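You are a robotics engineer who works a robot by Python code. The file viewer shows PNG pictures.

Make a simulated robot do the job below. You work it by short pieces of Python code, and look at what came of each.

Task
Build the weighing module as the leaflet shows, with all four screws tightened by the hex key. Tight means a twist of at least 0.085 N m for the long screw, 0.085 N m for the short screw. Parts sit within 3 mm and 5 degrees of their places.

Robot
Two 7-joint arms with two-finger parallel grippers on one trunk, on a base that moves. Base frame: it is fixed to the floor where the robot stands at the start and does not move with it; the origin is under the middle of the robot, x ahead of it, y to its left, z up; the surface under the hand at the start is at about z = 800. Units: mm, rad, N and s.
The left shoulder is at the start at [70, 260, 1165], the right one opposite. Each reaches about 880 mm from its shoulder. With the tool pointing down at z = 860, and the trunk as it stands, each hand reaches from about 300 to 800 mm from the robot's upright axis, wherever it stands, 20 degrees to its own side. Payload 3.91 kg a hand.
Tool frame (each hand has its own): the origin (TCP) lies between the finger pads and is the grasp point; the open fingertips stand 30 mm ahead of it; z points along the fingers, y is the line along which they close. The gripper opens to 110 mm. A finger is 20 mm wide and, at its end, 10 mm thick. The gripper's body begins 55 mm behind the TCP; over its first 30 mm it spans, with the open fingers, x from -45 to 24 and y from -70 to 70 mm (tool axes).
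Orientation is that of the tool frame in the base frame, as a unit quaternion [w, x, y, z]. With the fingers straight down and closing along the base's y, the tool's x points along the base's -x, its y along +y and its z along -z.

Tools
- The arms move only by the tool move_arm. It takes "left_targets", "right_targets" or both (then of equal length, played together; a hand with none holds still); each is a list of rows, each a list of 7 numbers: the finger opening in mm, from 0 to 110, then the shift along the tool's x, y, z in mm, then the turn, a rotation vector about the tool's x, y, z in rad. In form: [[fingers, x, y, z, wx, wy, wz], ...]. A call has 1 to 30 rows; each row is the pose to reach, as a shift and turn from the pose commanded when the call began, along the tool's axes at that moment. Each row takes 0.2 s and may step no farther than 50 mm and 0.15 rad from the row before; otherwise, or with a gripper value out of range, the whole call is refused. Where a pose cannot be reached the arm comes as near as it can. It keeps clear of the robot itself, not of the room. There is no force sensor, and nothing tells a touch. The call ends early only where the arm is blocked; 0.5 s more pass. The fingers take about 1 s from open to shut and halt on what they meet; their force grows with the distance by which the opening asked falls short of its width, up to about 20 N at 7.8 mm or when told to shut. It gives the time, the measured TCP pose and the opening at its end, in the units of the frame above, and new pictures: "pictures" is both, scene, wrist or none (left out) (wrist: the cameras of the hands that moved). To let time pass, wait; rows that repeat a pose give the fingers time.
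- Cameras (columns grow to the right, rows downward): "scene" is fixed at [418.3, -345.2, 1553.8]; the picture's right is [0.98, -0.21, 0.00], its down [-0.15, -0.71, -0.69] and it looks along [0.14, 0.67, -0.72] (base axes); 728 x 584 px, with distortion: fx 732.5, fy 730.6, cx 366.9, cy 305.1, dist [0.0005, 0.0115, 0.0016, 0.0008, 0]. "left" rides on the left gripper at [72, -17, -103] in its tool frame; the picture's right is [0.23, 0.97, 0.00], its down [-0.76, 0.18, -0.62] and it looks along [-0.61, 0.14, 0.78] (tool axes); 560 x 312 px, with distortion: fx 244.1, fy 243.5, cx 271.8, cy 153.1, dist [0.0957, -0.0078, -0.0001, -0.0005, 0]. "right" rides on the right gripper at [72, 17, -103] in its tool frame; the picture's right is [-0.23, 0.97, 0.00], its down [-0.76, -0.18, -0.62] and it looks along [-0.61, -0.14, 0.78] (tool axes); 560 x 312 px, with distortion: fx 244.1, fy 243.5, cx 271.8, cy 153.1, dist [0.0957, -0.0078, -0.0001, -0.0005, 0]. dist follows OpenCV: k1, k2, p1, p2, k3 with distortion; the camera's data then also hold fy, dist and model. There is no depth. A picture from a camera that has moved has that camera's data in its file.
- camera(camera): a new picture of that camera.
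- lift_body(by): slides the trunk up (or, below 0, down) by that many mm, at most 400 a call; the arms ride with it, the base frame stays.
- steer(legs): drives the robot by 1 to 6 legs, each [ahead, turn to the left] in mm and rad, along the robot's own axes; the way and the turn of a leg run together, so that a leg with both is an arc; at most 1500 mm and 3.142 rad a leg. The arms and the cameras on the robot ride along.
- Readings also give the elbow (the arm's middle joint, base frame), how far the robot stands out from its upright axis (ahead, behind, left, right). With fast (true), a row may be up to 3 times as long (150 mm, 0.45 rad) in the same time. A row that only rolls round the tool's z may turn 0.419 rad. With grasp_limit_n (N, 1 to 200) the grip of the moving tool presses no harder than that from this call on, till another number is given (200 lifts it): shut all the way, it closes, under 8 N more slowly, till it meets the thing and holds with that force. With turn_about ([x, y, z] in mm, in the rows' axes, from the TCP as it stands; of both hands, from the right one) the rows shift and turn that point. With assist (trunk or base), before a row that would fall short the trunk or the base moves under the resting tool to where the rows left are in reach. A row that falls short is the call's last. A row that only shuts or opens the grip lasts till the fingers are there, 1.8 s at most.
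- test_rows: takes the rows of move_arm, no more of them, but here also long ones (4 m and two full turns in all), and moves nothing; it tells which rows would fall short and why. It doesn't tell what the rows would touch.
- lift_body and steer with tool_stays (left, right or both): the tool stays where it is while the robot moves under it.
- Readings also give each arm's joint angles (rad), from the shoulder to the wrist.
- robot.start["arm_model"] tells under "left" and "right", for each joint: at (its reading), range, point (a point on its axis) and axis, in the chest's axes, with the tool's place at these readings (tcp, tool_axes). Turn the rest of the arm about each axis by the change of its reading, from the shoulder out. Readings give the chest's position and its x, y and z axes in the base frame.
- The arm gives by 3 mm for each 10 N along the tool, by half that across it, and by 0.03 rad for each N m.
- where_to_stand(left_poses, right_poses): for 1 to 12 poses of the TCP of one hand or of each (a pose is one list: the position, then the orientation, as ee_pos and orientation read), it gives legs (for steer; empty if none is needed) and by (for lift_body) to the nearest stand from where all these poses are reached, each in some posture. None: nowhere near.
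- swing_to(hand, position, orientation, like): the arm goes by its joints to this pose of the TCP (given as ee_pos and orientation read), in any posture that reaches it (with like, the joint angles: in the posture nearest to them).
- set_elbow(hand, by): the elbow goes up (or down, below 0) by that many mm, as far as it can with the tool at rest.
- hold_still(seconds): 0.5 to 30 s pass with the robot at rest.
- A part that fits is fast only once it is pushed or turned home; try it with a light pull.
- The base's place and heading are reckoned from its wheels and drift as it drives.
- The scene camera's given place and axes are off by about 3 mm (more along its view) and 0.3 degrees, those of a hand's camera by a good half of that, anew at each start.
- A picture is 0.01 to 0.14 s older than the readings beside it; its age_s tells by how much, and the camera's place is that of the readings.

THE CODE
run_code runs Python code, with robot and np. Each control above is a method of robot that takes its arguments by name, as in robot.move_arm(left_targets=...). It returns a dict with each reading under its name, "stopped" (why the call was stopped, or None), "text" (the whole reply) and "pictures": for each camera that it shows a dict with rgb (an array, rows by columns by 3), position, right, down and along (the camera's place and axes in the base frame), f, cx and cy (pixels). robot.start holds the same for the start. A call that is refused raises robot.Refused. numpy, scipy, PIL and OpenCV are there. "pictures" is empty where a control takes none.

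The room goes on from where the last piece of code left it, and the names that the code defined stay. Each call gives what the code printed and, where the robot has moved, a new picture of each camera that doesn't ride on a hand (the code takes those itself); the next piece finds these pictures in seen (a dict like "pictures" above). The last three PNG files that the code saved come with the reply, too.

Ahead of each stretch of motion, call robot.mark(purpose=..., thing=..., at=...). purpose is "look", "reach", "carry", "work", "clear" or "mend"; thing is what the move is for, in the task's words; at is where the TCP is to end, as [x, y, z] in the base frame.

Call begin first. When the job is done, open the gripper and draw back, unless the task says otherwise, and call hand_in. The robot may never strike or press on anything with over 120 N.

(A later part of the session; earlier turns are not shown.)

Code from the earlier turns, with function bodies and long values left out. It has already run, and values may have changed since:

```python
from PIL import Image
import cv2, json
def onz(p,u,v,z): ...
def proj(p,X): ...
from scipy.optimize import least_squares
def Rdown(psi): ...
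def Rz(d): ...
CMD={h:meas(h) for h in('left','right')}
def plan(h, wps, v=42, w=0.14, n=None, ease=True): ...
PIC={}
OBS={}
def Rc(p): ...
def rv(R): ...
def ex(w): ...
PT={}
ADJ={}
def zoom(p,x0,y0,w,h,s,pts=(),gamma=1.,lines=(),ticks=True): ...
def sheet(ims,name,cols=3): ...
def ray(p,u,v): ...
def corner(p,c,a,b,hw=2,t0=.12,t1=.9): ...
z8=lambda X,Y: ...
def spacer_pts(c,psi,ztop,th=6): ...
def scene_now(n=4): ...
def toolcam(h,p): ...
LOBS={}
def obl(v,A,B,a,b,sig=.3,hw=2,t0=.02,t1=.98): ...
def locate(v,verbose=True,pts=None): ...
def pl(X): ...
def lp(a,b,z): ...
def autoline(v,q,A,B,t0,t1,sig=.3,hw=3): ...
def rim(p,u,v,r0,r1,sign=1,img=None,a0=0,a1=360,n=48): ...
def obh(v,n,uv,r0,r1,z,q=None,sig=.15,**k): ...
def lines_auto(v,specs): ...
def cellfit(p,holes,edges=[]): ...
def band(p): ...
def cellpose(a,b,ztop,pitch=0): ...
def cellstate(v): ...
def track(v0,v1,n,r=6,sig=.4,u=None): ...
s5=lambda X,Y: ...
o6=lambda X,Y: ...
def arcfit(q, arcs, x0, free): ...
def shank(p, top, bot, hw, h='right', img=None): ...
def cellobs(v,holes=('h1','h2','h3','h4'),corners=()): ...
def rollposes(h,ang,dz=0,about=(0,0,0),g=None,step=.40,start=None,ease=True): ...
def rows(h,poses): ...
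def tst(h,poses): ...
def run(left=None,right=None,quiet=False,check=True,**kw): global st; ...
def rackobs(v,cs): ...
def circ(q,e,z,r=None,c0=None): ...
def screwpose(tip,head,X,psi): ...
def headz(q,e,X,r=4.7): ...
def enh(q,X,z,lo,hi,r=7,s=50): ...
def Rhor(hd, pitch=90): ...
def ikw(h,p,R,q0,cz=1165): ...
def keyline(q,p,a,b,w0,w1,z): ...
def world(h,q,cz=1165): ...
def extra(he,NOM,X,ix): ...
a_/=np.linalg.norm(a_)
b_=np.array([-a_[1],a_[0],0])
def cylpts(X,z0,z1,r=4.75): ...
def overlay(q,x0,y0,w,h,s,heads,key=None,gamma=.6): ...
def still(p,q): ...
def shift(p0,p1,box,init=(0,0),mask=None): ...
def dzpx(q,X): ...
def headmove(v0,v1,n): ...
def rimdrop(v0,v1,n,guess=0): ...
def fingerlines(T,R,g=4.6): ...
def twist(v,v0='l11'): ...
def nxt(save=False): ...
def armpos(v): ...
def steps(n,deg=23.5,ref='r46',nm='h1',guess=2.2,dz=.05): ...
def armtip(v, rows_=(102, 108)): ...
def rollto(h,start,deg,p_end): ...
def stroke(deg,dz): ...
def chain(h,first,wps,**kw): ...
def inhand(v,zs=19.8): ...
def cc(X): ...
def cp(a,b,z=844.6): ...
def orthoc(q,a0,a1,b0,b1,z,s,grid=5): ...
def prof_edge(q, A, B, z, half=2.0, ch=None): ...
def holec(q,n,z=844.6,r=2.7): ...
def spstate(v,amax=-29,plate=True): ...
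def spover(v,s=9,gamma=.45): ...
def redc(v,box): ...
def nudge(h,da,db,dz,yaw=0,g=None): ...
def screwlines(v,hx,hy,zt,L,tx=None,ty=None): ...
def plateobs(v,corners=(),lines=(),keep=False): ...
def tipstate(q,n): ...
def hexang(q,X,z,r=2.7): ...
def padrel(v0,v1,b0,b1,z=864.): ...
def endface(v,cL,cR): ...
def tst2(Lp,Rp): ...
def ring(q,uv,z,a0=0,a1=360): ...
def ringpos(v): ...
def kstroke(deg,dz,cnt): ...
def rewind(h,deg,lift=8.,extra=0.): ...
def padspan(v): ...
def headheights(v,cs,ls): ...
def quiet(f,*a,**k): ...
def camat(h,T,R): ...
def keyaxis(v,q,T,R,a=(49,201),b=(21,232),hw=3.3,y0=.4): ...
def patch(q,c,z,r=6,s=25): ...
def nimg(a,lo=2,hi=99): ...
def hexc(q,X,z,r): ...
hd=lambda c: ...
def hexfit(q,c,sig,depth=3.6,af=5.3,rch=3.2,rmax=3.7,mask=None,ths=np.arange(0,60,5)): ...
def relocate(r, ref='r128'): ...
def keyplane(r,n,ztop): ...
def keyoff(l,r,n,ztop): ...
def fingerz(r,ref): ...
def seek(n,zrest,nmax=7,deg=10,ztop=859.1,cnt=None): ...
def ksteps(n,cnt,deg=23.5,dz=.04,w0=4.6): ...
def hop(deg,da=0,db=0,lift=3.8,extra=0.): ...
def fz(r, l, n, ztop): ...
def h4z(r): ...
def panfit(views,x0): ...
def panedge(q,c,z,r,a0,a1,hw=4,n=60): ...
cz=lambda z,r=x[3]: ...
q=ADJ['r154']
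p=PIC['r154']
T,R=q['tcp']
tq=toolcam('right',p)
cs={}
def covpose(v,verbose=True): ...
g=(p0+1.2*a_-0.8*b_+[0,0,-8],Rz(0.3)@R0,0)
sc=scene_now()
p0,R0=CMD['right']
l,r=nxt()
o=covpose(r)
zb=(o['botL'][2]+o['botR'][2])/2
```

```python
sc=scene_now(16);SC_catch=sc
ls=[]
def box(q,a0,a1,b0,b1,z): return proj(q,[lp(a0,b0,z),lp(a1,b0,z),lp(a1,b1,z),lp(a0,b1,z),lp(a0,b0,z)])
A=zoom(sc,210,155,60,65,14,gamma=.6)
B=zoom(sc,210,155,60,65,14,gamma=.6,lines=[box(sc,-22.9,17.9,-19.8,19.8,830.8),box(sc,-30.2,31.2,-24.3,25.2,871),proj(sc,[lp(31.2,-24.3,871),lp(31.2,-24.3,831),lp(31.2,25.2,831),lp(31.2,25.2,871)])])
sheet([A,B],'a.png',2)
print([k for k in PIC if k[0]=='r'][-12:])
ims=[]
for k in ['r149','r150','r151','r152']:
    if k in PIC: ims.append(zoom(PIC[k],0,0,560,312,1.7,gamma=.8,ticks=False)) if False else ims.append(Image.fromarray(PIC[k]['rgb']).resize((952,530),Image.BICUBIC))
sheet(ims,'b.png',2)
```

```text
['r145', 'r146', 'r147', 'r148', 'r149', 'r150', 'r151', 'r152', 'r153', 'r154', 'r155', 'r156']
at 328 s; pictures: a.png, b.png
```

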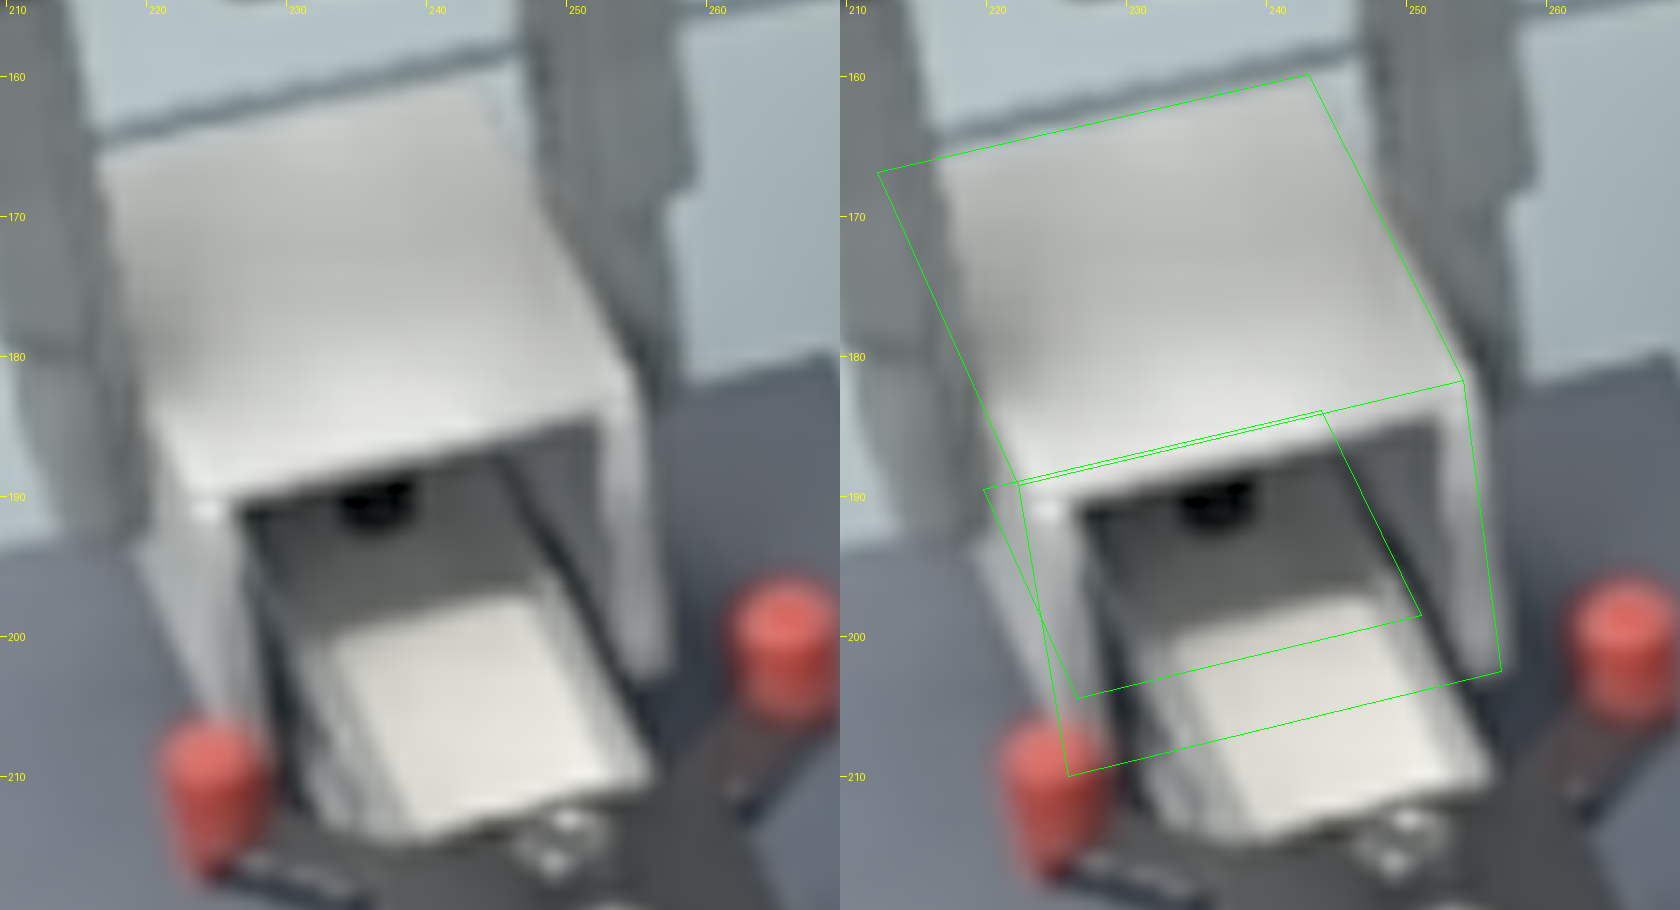

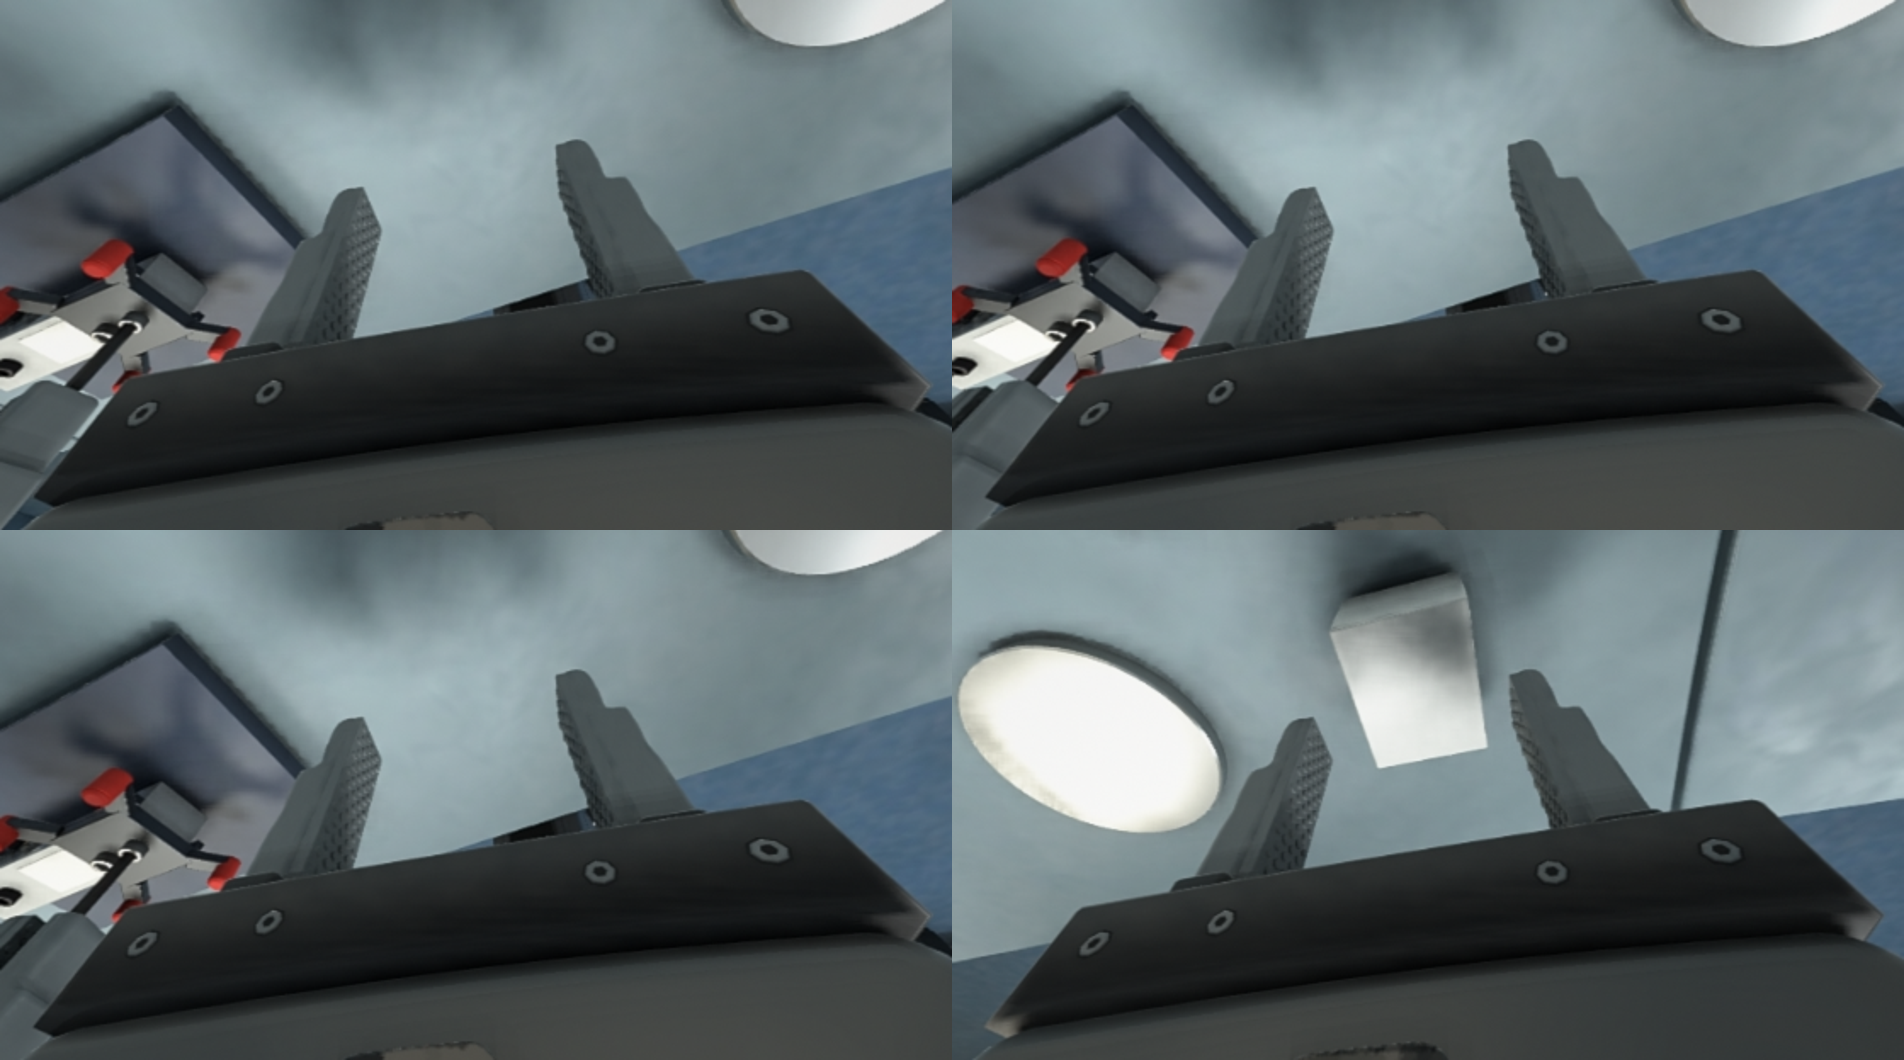

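```python
C=np.array([546,2,820.]);out=[]
for k,p in PIC.items():
    if k in('r154','r155','r156'): continue
    d=C-p['position']
    if d@p['along']<0.5*np.linalg.norm(d): continue
    u=proj(p,C)[0];H,Wd=p['rgb'].shape[:2]
    if 10<u[0]<Wd-10 and 10<u[1]<H-10: out.append((k,u.round(),round(np.linalg.norm(d)/p['f'],2),np.round(-d)))
for o in out: print(o)
```

```text
('r2', array([126., 298.]), 3.21, array([-137.,  722.,  268.]))
('s1', array([416., 530.]), 1.12, array([-128., -347.,  734.]))
('r0', array([260.,  79.]), 1.92, array([-164.,   61.,  435.]))
('s2', array([416., 530.]), 1.12, array([-128., -347.,  734.]))
('r20', array([257., 217.]), 1.43, array([ 31., 278., 209.]))
('r21', array([181., 174.]), 1.07, array([ 97., 165., 178.]))
('r22', array([172., 190.]), 1.0, array([ 96., 164., 155.]))
('r23', array([174., 189.]), 1.0, array([ 95., 164., 156.]))
('r24', array([187., 158.]), 1.13, array([ 95., 163., 200.]))
('l27', array([546., 298.]), 2.9, array([-94., 670., 206.]))
('l48', array([432., 289.]), 3.3, array([-118.,  746.,  283.]))
('r94', array([336., 298.]), 2.47, array([-106.,  551.,  217.]))
('r95', array([154., 155.]), 0.93, array([102., 125., 160.]))
('r96', array([141., 175.]), 0.86, array([102., 125., 136.]))
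('r97', array([141., 175.]), 0.86, array([102., 125., 136.]))
('r98', array([157., 148.]), 0.96, array([103., 124., 169.]))
('r103', array([429., 124.]), 0.89, array([ 111., -102.,  157.]))
('r104', array([445., 141.]), 0.84, array([ 112., -104.,  137.]))
('r105', array([442., 141.]), 0.84, array([ 110., -104.,  137.]))
('r106', array([415., 115.]), 0.95, array([ 110., -104.,  174.]))
('l74', array([116., 290.]), 2.53, array([-172.,  551.,  218.]))
('l85', array([490., 280.]), 2.48, array([-74., 561., 212.]))
('l89', array([192., 295.]), 3.93, array([-205.,  870.,  353.]))
('r152', array([272.,  86.]), 0.77, array([ 74.,  -7., 173.]))
('r153', array([270., 111.]), 0.62, array([ 73.,  -8., 133.]))
('l90', array([192., 294.]), 3.94, array([-204.,  870.,  353.]))
('l91', array([193., 294.]), 3.94, array([-205.,  872.,  354.]))
('l92', array([194., 294.]), 3.94, array([-207.,  870.,  354.]))
at 328 s; pictures: none, as the robot has not moved
```

```python
ims=[]
for k in['s1','s2','r0','r21','r95','r103']:
    p=PIC[k];u=proj(p,C)[0];sc_=np.linalg.norm(C-p['position'])/p['f'];w=int(100/sc_);s=max(2,int(640/w))
    ims.append(zoom(p,int(max(0,u[0]-w/2)),int(max(0,u[1]-w/2)),w,w,s,gamma=.9))
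sheet(ims,'a.png',3)
p=PIC['s1'];zoom(p,380,495,75,75,14,gamma=1.0).save('b.png')
```

```text
at 328 s; pictures: a.png, b.png
```

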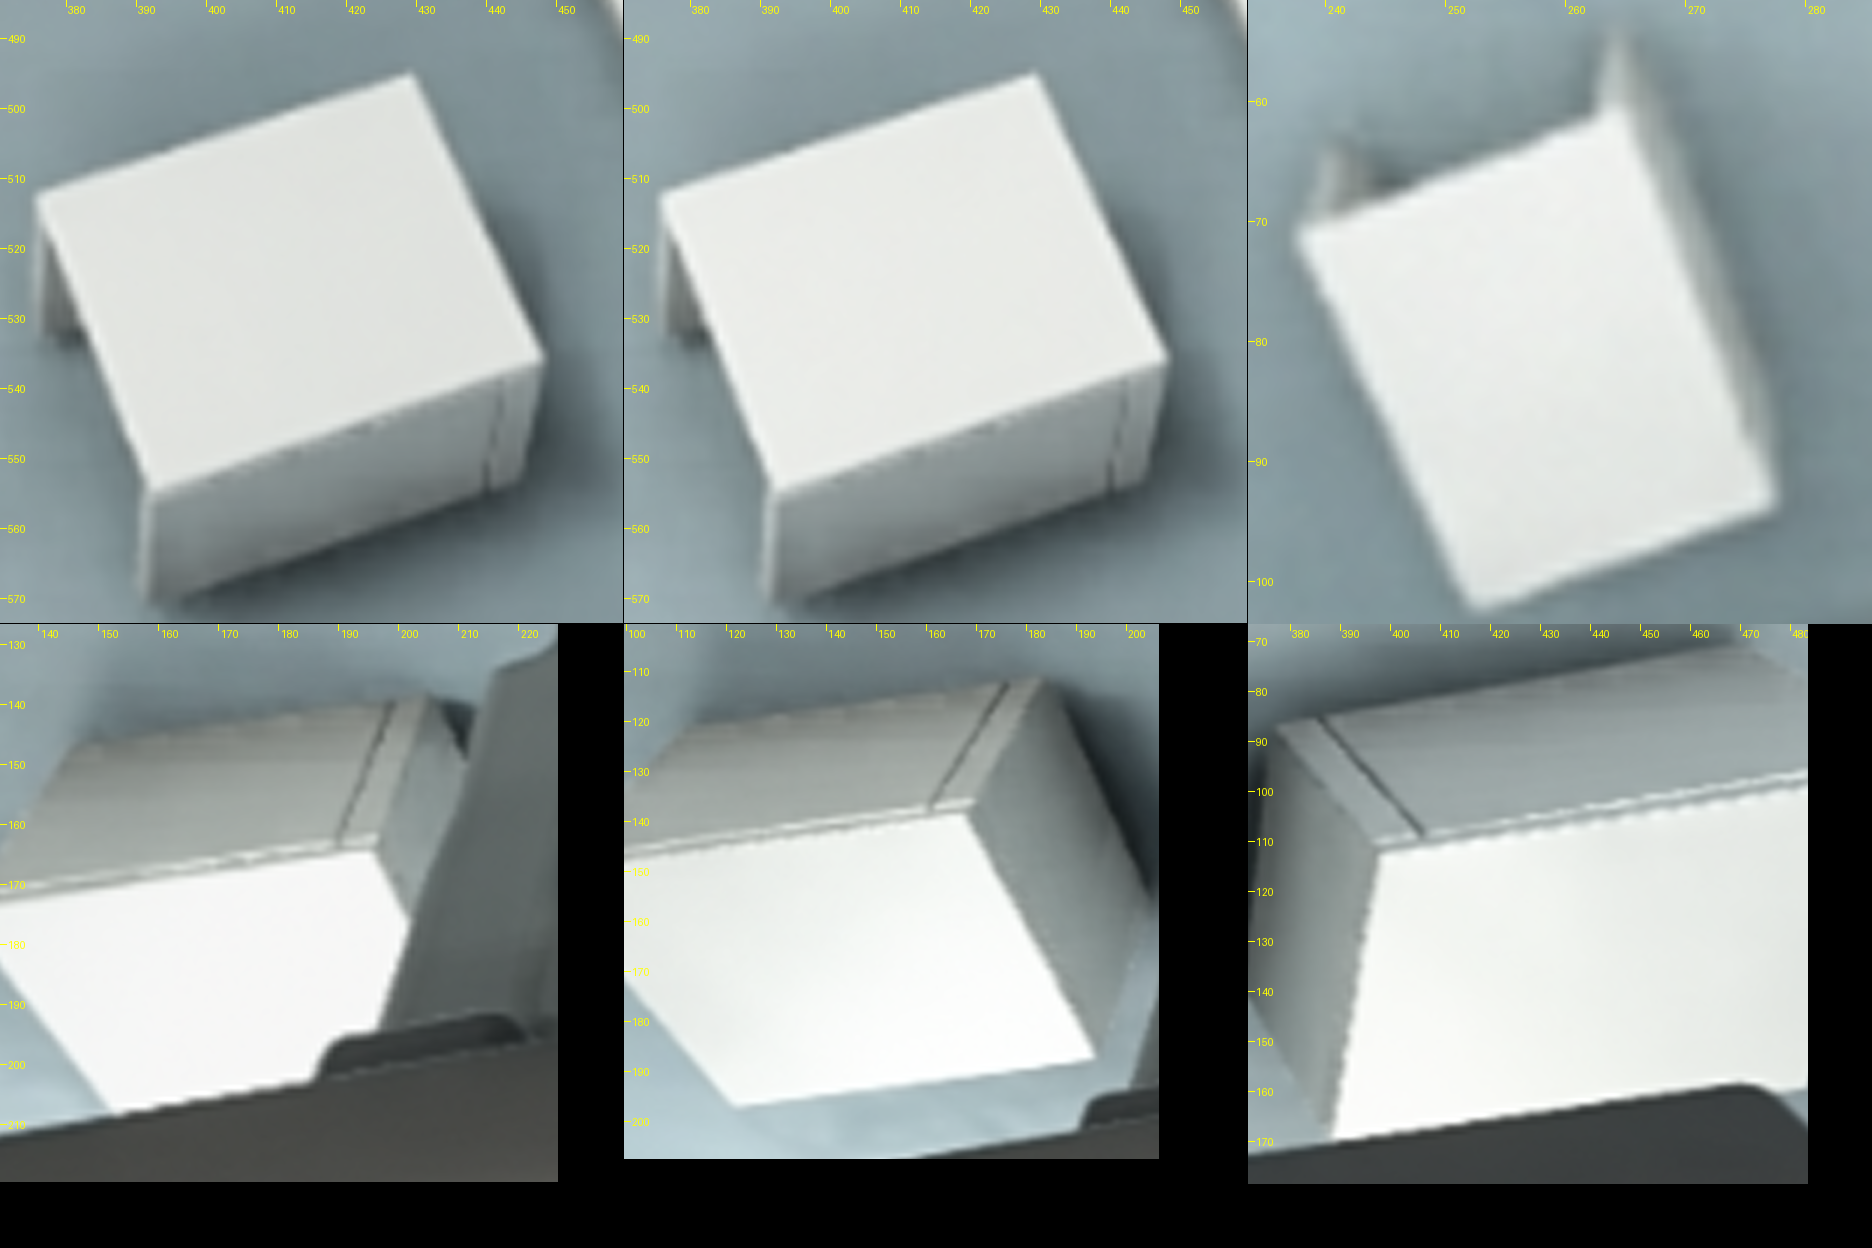

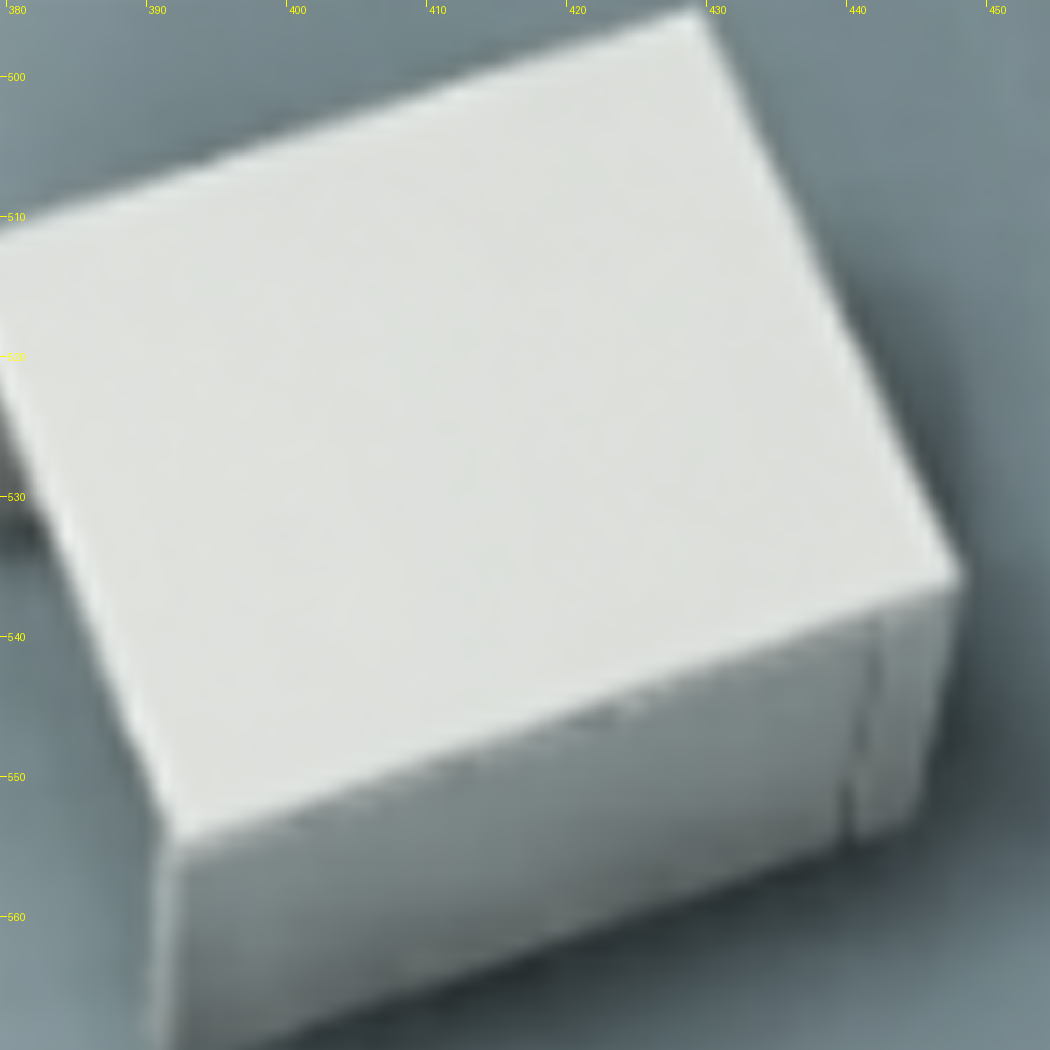

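```python
def relmotion(v0,v1,segs,show=True):
    # segs: list of (X0,X1) 3D edges; the same detector in both pictures
    q=ADJ[v0];p0,p1=PIC[v0],PIC[v1];obs=[]
    for A,B in segs:
        n=max(1,int(np.linalg.norm(np.diff(proj(q,[A,B]),axis=0))/25))
        for i in range(n):
            Xa=A+(B-A)*i/n;Xb=A+(B-A)*(i+1)/n;a,b=proj(q,[Xa,Xb]);e=(b-a)/np.linalg.norm(b-a);nn=np.array([-e[1],e[0]])
            s=np.arange(-7,7.01,.1);t=np.linspace(.05,.95,25)
            xy=(a+(b-a)*t[:,None])[:,None,:]+s[None,:,None]*nn
            pr=[cv2.remap(p['f32'],xy[...,0].astype(np.float32),xy[...,1].astype(np.float32),cv2.INTER_CUBIC).mean(0) for p in(p0,p1)]
            d=[x[6:]-x[:-6] for x in pr];m=len(d[0]);c=[np.sum((d[0][25:m-25]-d[1][25+k:m-25+k])**2) for k in range(-24,25)];k=int(np.argmin(c));k=min(max(k,1),47)
            sh=(k-24+.5*(c[k-1]-c[k+1])/(c[k-1]-2*c[k]+c[k+1]))*.1
            obs.append(((Xa+Xb)/2,nn,sh))
    T,R=q['tcp']
    def f(x):
        q1=camat('right',T+x[:3],ex(x[3:]/1000)@R);q0=camat('right',T,R)
        return np.array([(proj(q1,X)[0]-proj(q0,X)[0])@nn-sh for X,nn,sh in obs])
    o=least_squares(f,np.zeros(6),loss='cauchy',f_scale=.15);J=o.jac;sd=np.sqrt(np.diag(np.linalg.inv(J.T@J)))*.12
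    M=np.array([a_,b_,[0,0,1]]);print('shift a,b,z',M@o.x[:3],'rot about a,b,z mrad',M@o.x[3:],'sd',sd,'res',np.round(o.fun,1));return o.x
q=ADJ['r155'];zoom(PIC['r156'],0,0,560,312,3,gamma=.8).save('a.png')
print(a_,b_)
```

```text
[ 0.19 -0.98  0.  ] [0.98 0.19 0.  ]
at 328 s; pictures: a.png
```

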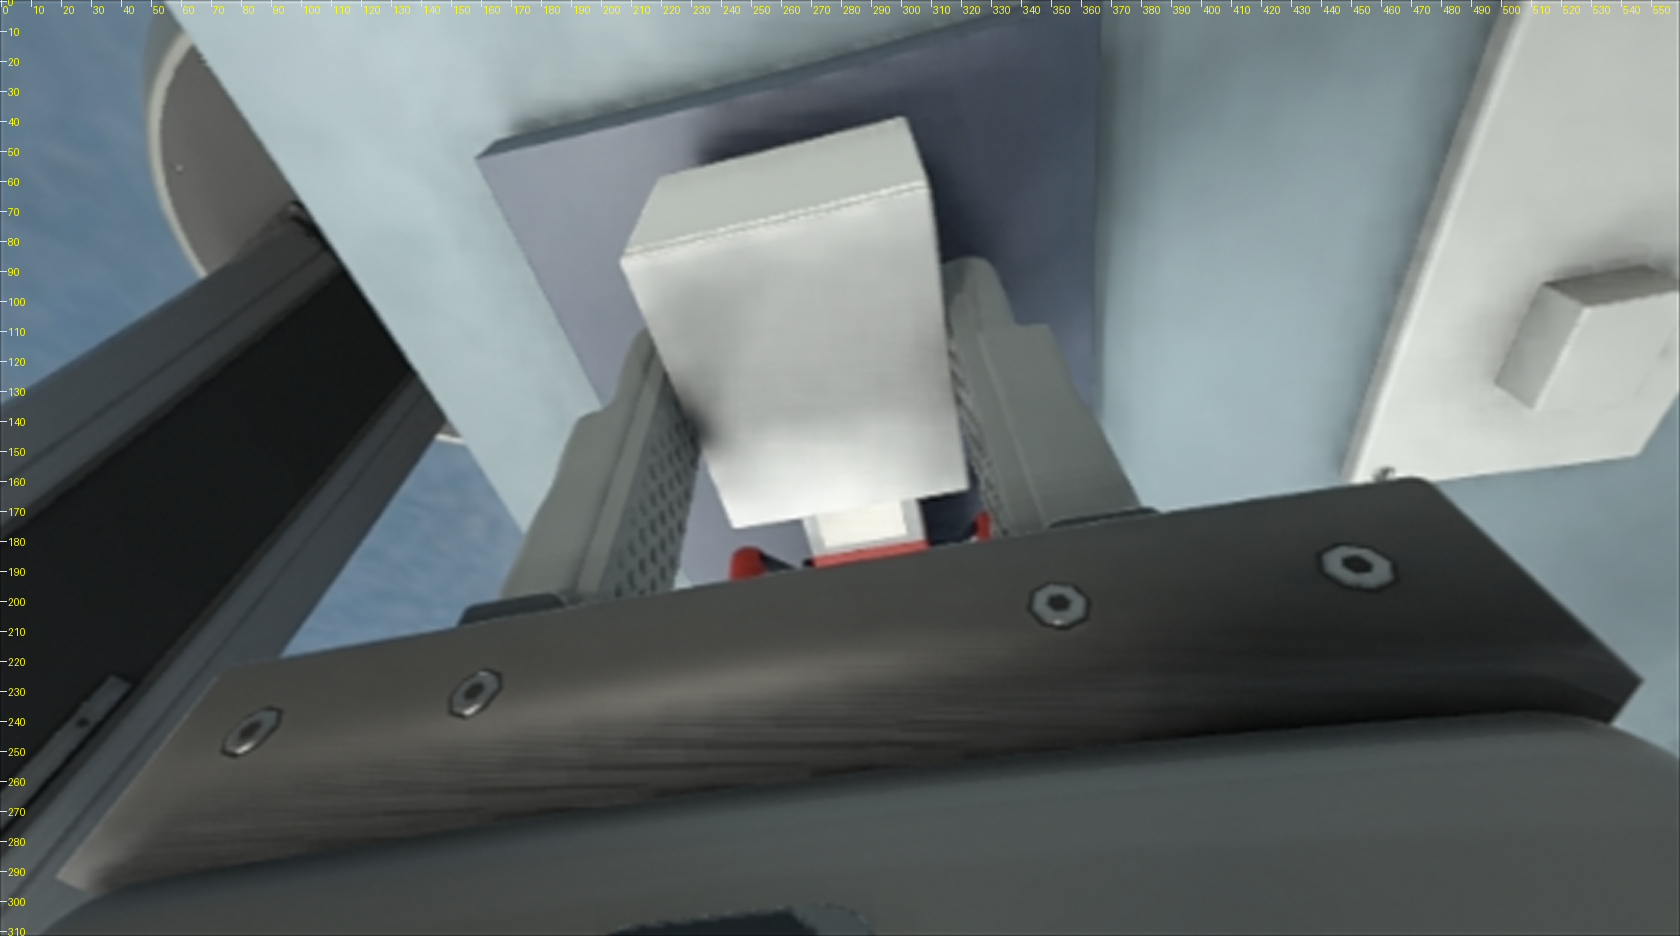

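```python
q=ADJ['r155']
def S(u0,u1,z): return (onz(q,*u0,z),onz(q,*u1,z))
def Sd(u0,u1,d0,d1): return (q['position']+ray(q,*u0)/np.linalg.norm(ray(q,*u0))*d0,q['position']+ray(q,*u1)/np.linalg.norm(ray(q,*u1))*d1)
SEG=[S((163,51),(235,33),817),S((161,56),(196,127),817),S((366.5,8),(364,120),817),
     S((70,22),(100,66),800),S((104,72),(150,140),800),S((497,8),(450,150),806),S((476,159),(544,151),806),
     S((268.5,174),(270.5,183),844.6),S((306.5,168),(308,178),844.6),S((273,185.3),(307,180),844.7),
     Sd((5,128),(62,96),700,900),Sd((98,210),(143,150),700,900),Sd((51,20),(52,55),1100,1100),Sd((55,65),(68,90),1100,1100),S((518,94),(548,88),815)]
x=relmotion('r155','r156',SEG)
print(PIC['r155']['tcp'][0],PIC['r156']['tcp'][0])
for v in('r154','r155','r156'):
    print(v,np.array([a_,b_,[0,0,1]])@rv(PIC[v]['tcp'][1]@Rdown(280.9).T)*1e3,np.array([a_,b_,[0,0,1]])@rv(Rc(PIC[v])@Rc(PIC['r154']).T)*1e3,PIC[v]['position'])
```

```text
shift a,b,z [-0.2   0.53 -0.16] rot about a,b,z mrad [-2.17  0.73  0.74] sd [0.04 0.06 0.04 0.54 0.21 0.23] res [-0.  -0.  -0.  -0.2 -0.   0.1  0.1  0.   0.2 -0.   0.   0.  -0.   0.  -0.  -0.  -0.  -0.  -0.  -0.   0.  -0.1 -0.   0.1 -0.  -0.   0.   0.   0.   0.  -0. ]
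[410.8 602.2 881.5] [411.3 602.4 881.3]
r154 [-2.82  0.27 -3.29] [0. 0. 0.] [415.8 675.6 993.4]
r155 [-1.54 -1.27  2.34] [-1.41 -0.62  8.7 ] [415.6 676.4 984.8]
r156 [-2.82  0.27  3.89] [-2.32  1.47  9.44] [414.7 675.1 983.8]
at 328 s; pictures: none, as the robot has not moved
```

```python
robot.mark(purpose='mend',thing='cover',at=[float(x) for x in lp(1.6,0.05,879)])
pC,RC=CMD['right'];pC=pC.copy();RC=RC.copy()
def cvp(da,db,z,th):
    piv=np.array([0,0,-50.])-20*b_;Rr=ex(a_*th)
    p=np.r_[pC[:2],z]+da*a_+db*b_;return (p+piv-Rr@piv,Rr@RC,0)
P=[cvp(-.5,.3,881.7,-.01),cvp(-.6,.3,881.0,-.026),cvp(-.6,-.6,880.4,-.026),cvp(-.6,-1.7,880.0,-.026)]
run(right=P)
l,r=nxt()
x=relmotion('r155',r,SEG) if False else None
zoom(PIC[r],140,0,250,200,5,gamma=.8).save('a.png')
sc=scene_now(8);sheet([zoom(SC_catch,210,155,60,65,12,gamma=.6),zoom(sc,210,155,60,65,12,gamma=.6)],'b.png',2)
```

```text
right p [412.6 602.6 877.5] psi -79.0 z [  -24.    -4. -1000.] g 49.3 | err [ 3.25  2.16 -1.96] mrad [ 1.1 -1.7 -4.2] | q [ 1.47  0.02 -1.98  1.55 -1.14 -0.07 -1.21]
at 329 s; pictures: scene, a.png, b.png
```

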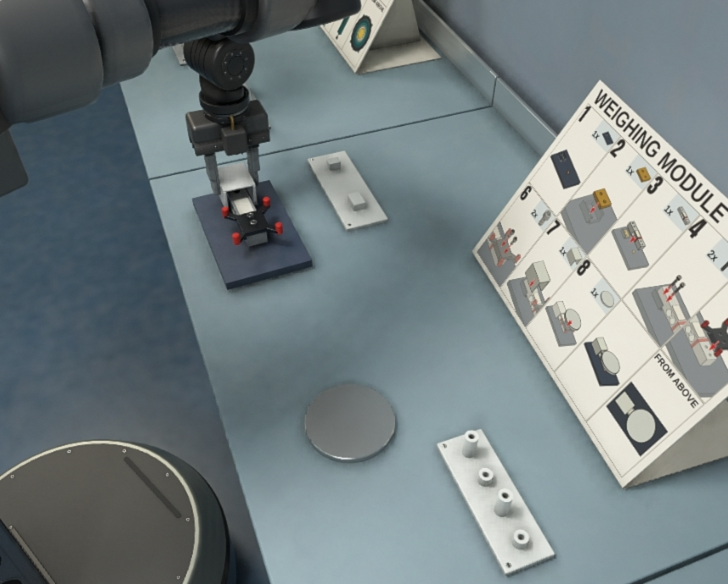

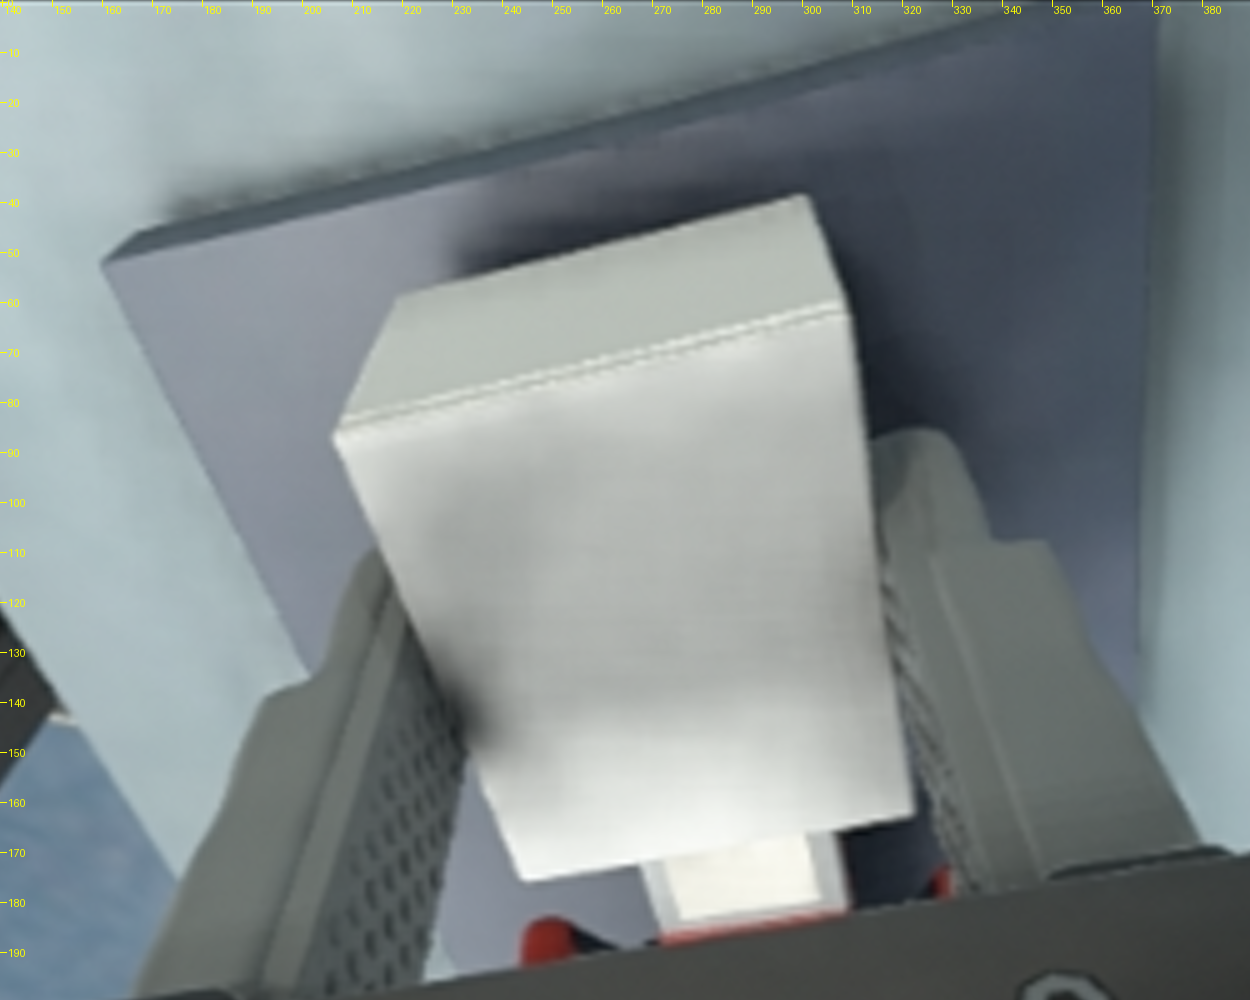

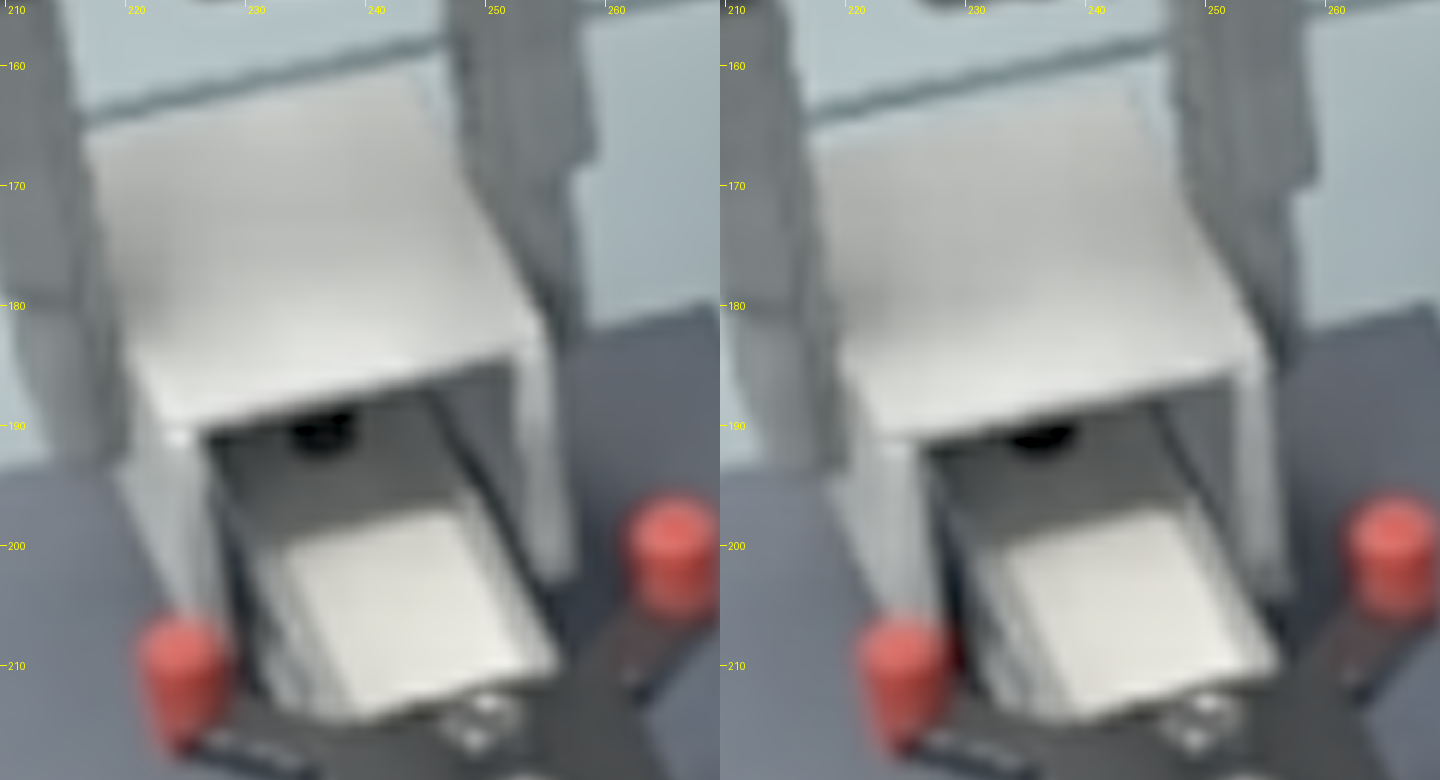

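```python
robot.mark(purpose='carry',thing='cover',at=[float(x) for x in lp(1.9,0.05,867)])
P=[cvp(-.4,-1.0,877.5,-.008),cvp(0,-.7,872,0),cvp(.3,-.6,867.5,0),cvp(.3,-.6,865.7,0)]
run(right=P)
l,r=nxt()
zoom(PIC[r],120,0,280,200,5,gamma=.8).save('a.png')
sc=scene_now(8);zoom(sc,190,150,100,100,10,gamma=.7,lines=[box(sc,-29.6,31.8,-24.7,24.7,857),proj(sc,[lp(-29.6,-24.7,817),lp(31.8,-24.7,817)])]).save('b.png')
```

```text
right p [411.1 601.5 865.6] psi -79.0 z [    1.     2. -1000.] g 49.3 | err [ 1.77  1.98 -0.1 ] mrad [ 1.5 -1.3 -2.9] | q [ 1.45  0.01 -2.    1.54 -1.13 -0.11 -1.2 ]
at 330 s; pictures: scene, a.png, b.png
```

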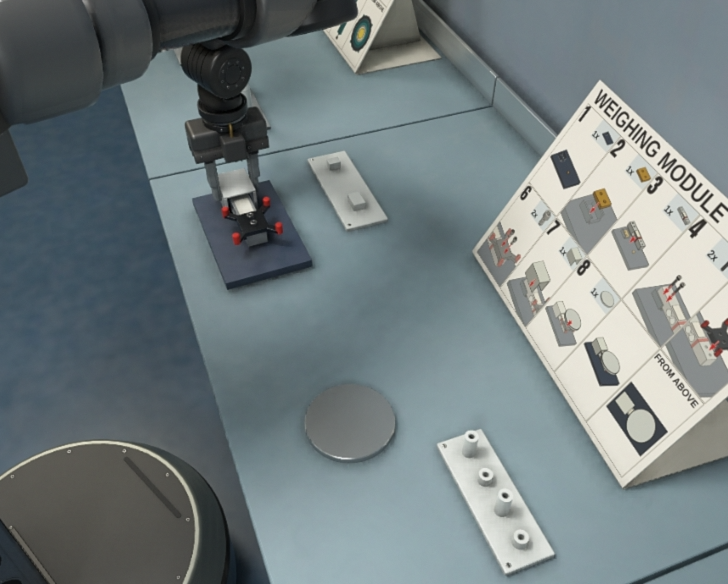

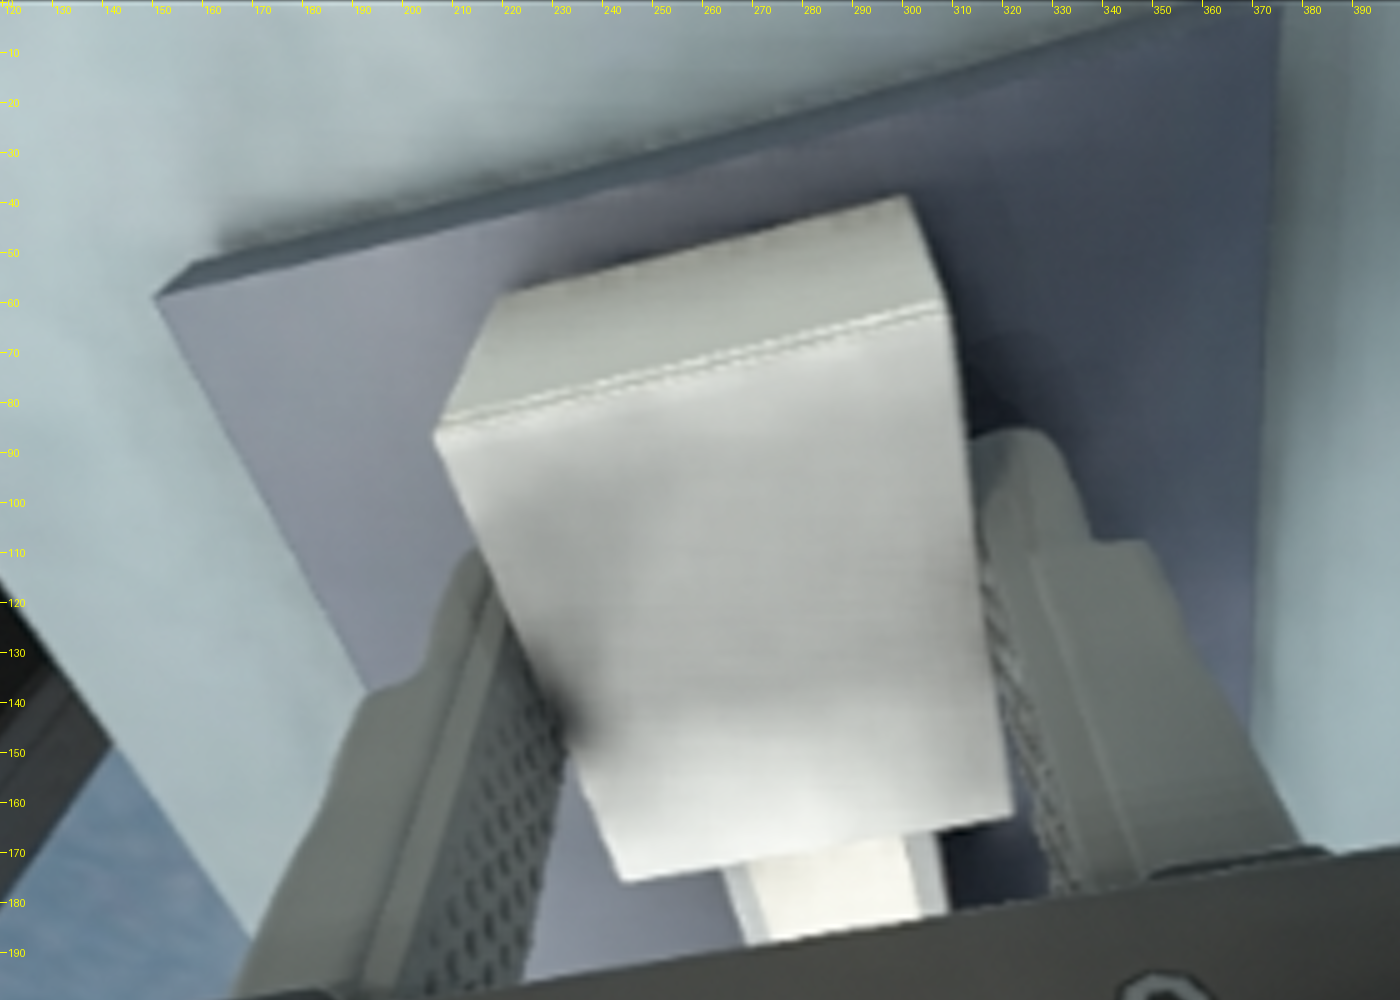

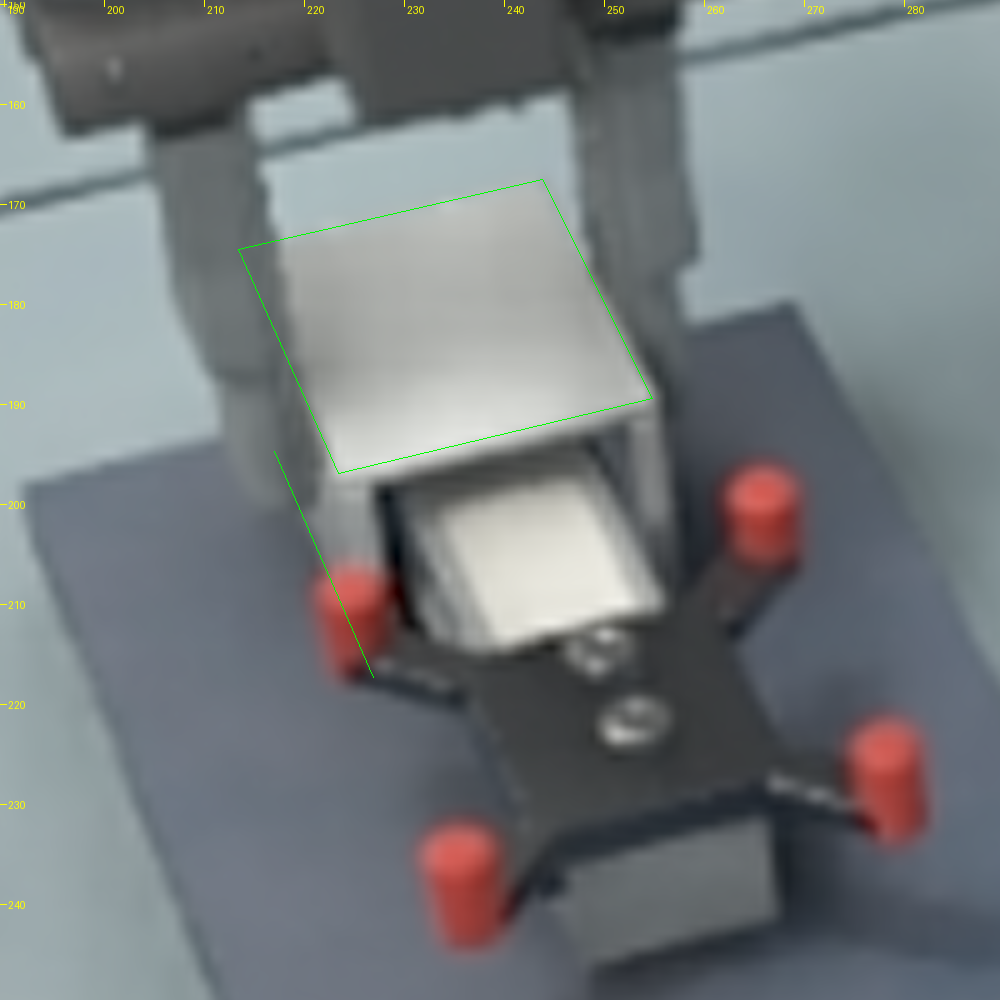

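```python
def covpose2(v,cA,zb=49.3):
    OBS[v]={'plA':(np.array(cA),.15)};LOBS[v]=[];locate(v,False)
    q=plateobs(v,corners=[],lines=[('plA','plB',.03,.3,.15),('plA','plD',.02,.2,.15),('plB','plC',.1,.3,.2),('cL0','cL1',.36,.46,.3),('cR0','cR1',.36,.46,.3)],keep=True)
    p=PIC[v];T,R=q['tcp'];tq=toolcam('right',p);out={}
    cs={'botL':corner(p,np.array([219.2,58.5]),np.array([300,38.5]),np.array([208,84.]),hw=2.5),'botR':corner(p,np.array([301.3,38.2]),np.array([222,57.8]),np.array([308.5,59.]),hw=2.5),
        'farL':corner(p,np.array([244.,175.8]),np.array([270,171.8]),np.array([234.5,153.]),hw=2.5),'farR':corner(p,np.array([322.5,162.3]),np.array([308,165.]),np.array([312,80.]),hw=2.5)}
    for k,u in cs.items():
        X=onz(tq,*u,zb if k[:3]=='bot' else 9.8);out[k]=pl(T+R@X);print(k,u,'plate',out[k])
    print('TCP plate',pl(T),'centre',np.mean(list(out.values()),0)[:2]);return out
print(r)
o=covpose2(r,(150.3,58.9))
q=ADJ[r]
ls=[proj(q,[PT[a]+(PT[b]-PT[a])*t for t in np.linspace(0,1,20)]) for a,b in[('plA','plB'),('plA','plD'),('plB','plC'),('cL0','cL1'),('cR0','cR1')]]
zoom(PIC[r],135,0,250,200,6,lines=ls,gamma=.8).save('a.png')
zoom(PIC[l],180,105,70,85,12,gamma=.8).save('b.png')
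```

```text
r158
r158 TCP [411.78 601.77 866.47] psi -78.88 zax [    1.05     0.89 -1000.  ] vs reading [0.68 0.27 0.87] res {'plA': (-0.57, 0.15), 'L0': (0.03, -0.0), 'L1': (0.15, -0.14), 'L2': (-0.16, 0.19), 'L3': (0.38, 0.36), 'L4': (0.23, 0.48)}
botL [218.83  58.82] plate [-29.68 -25.2  817.16]
botR [300.78  38.4 ] plate [-30.    24.34 817.22]
farL [244.04 176.06] plate [ 31.62 -24.72 856.62]
farR [321.84 162.76] plate [ 31.33  24.48 856.68]
TCP plate [  1.83  -0.13 866.47] centre [ 0.82 -0.28]
at 330 s; pictures: a.png, b.png
```

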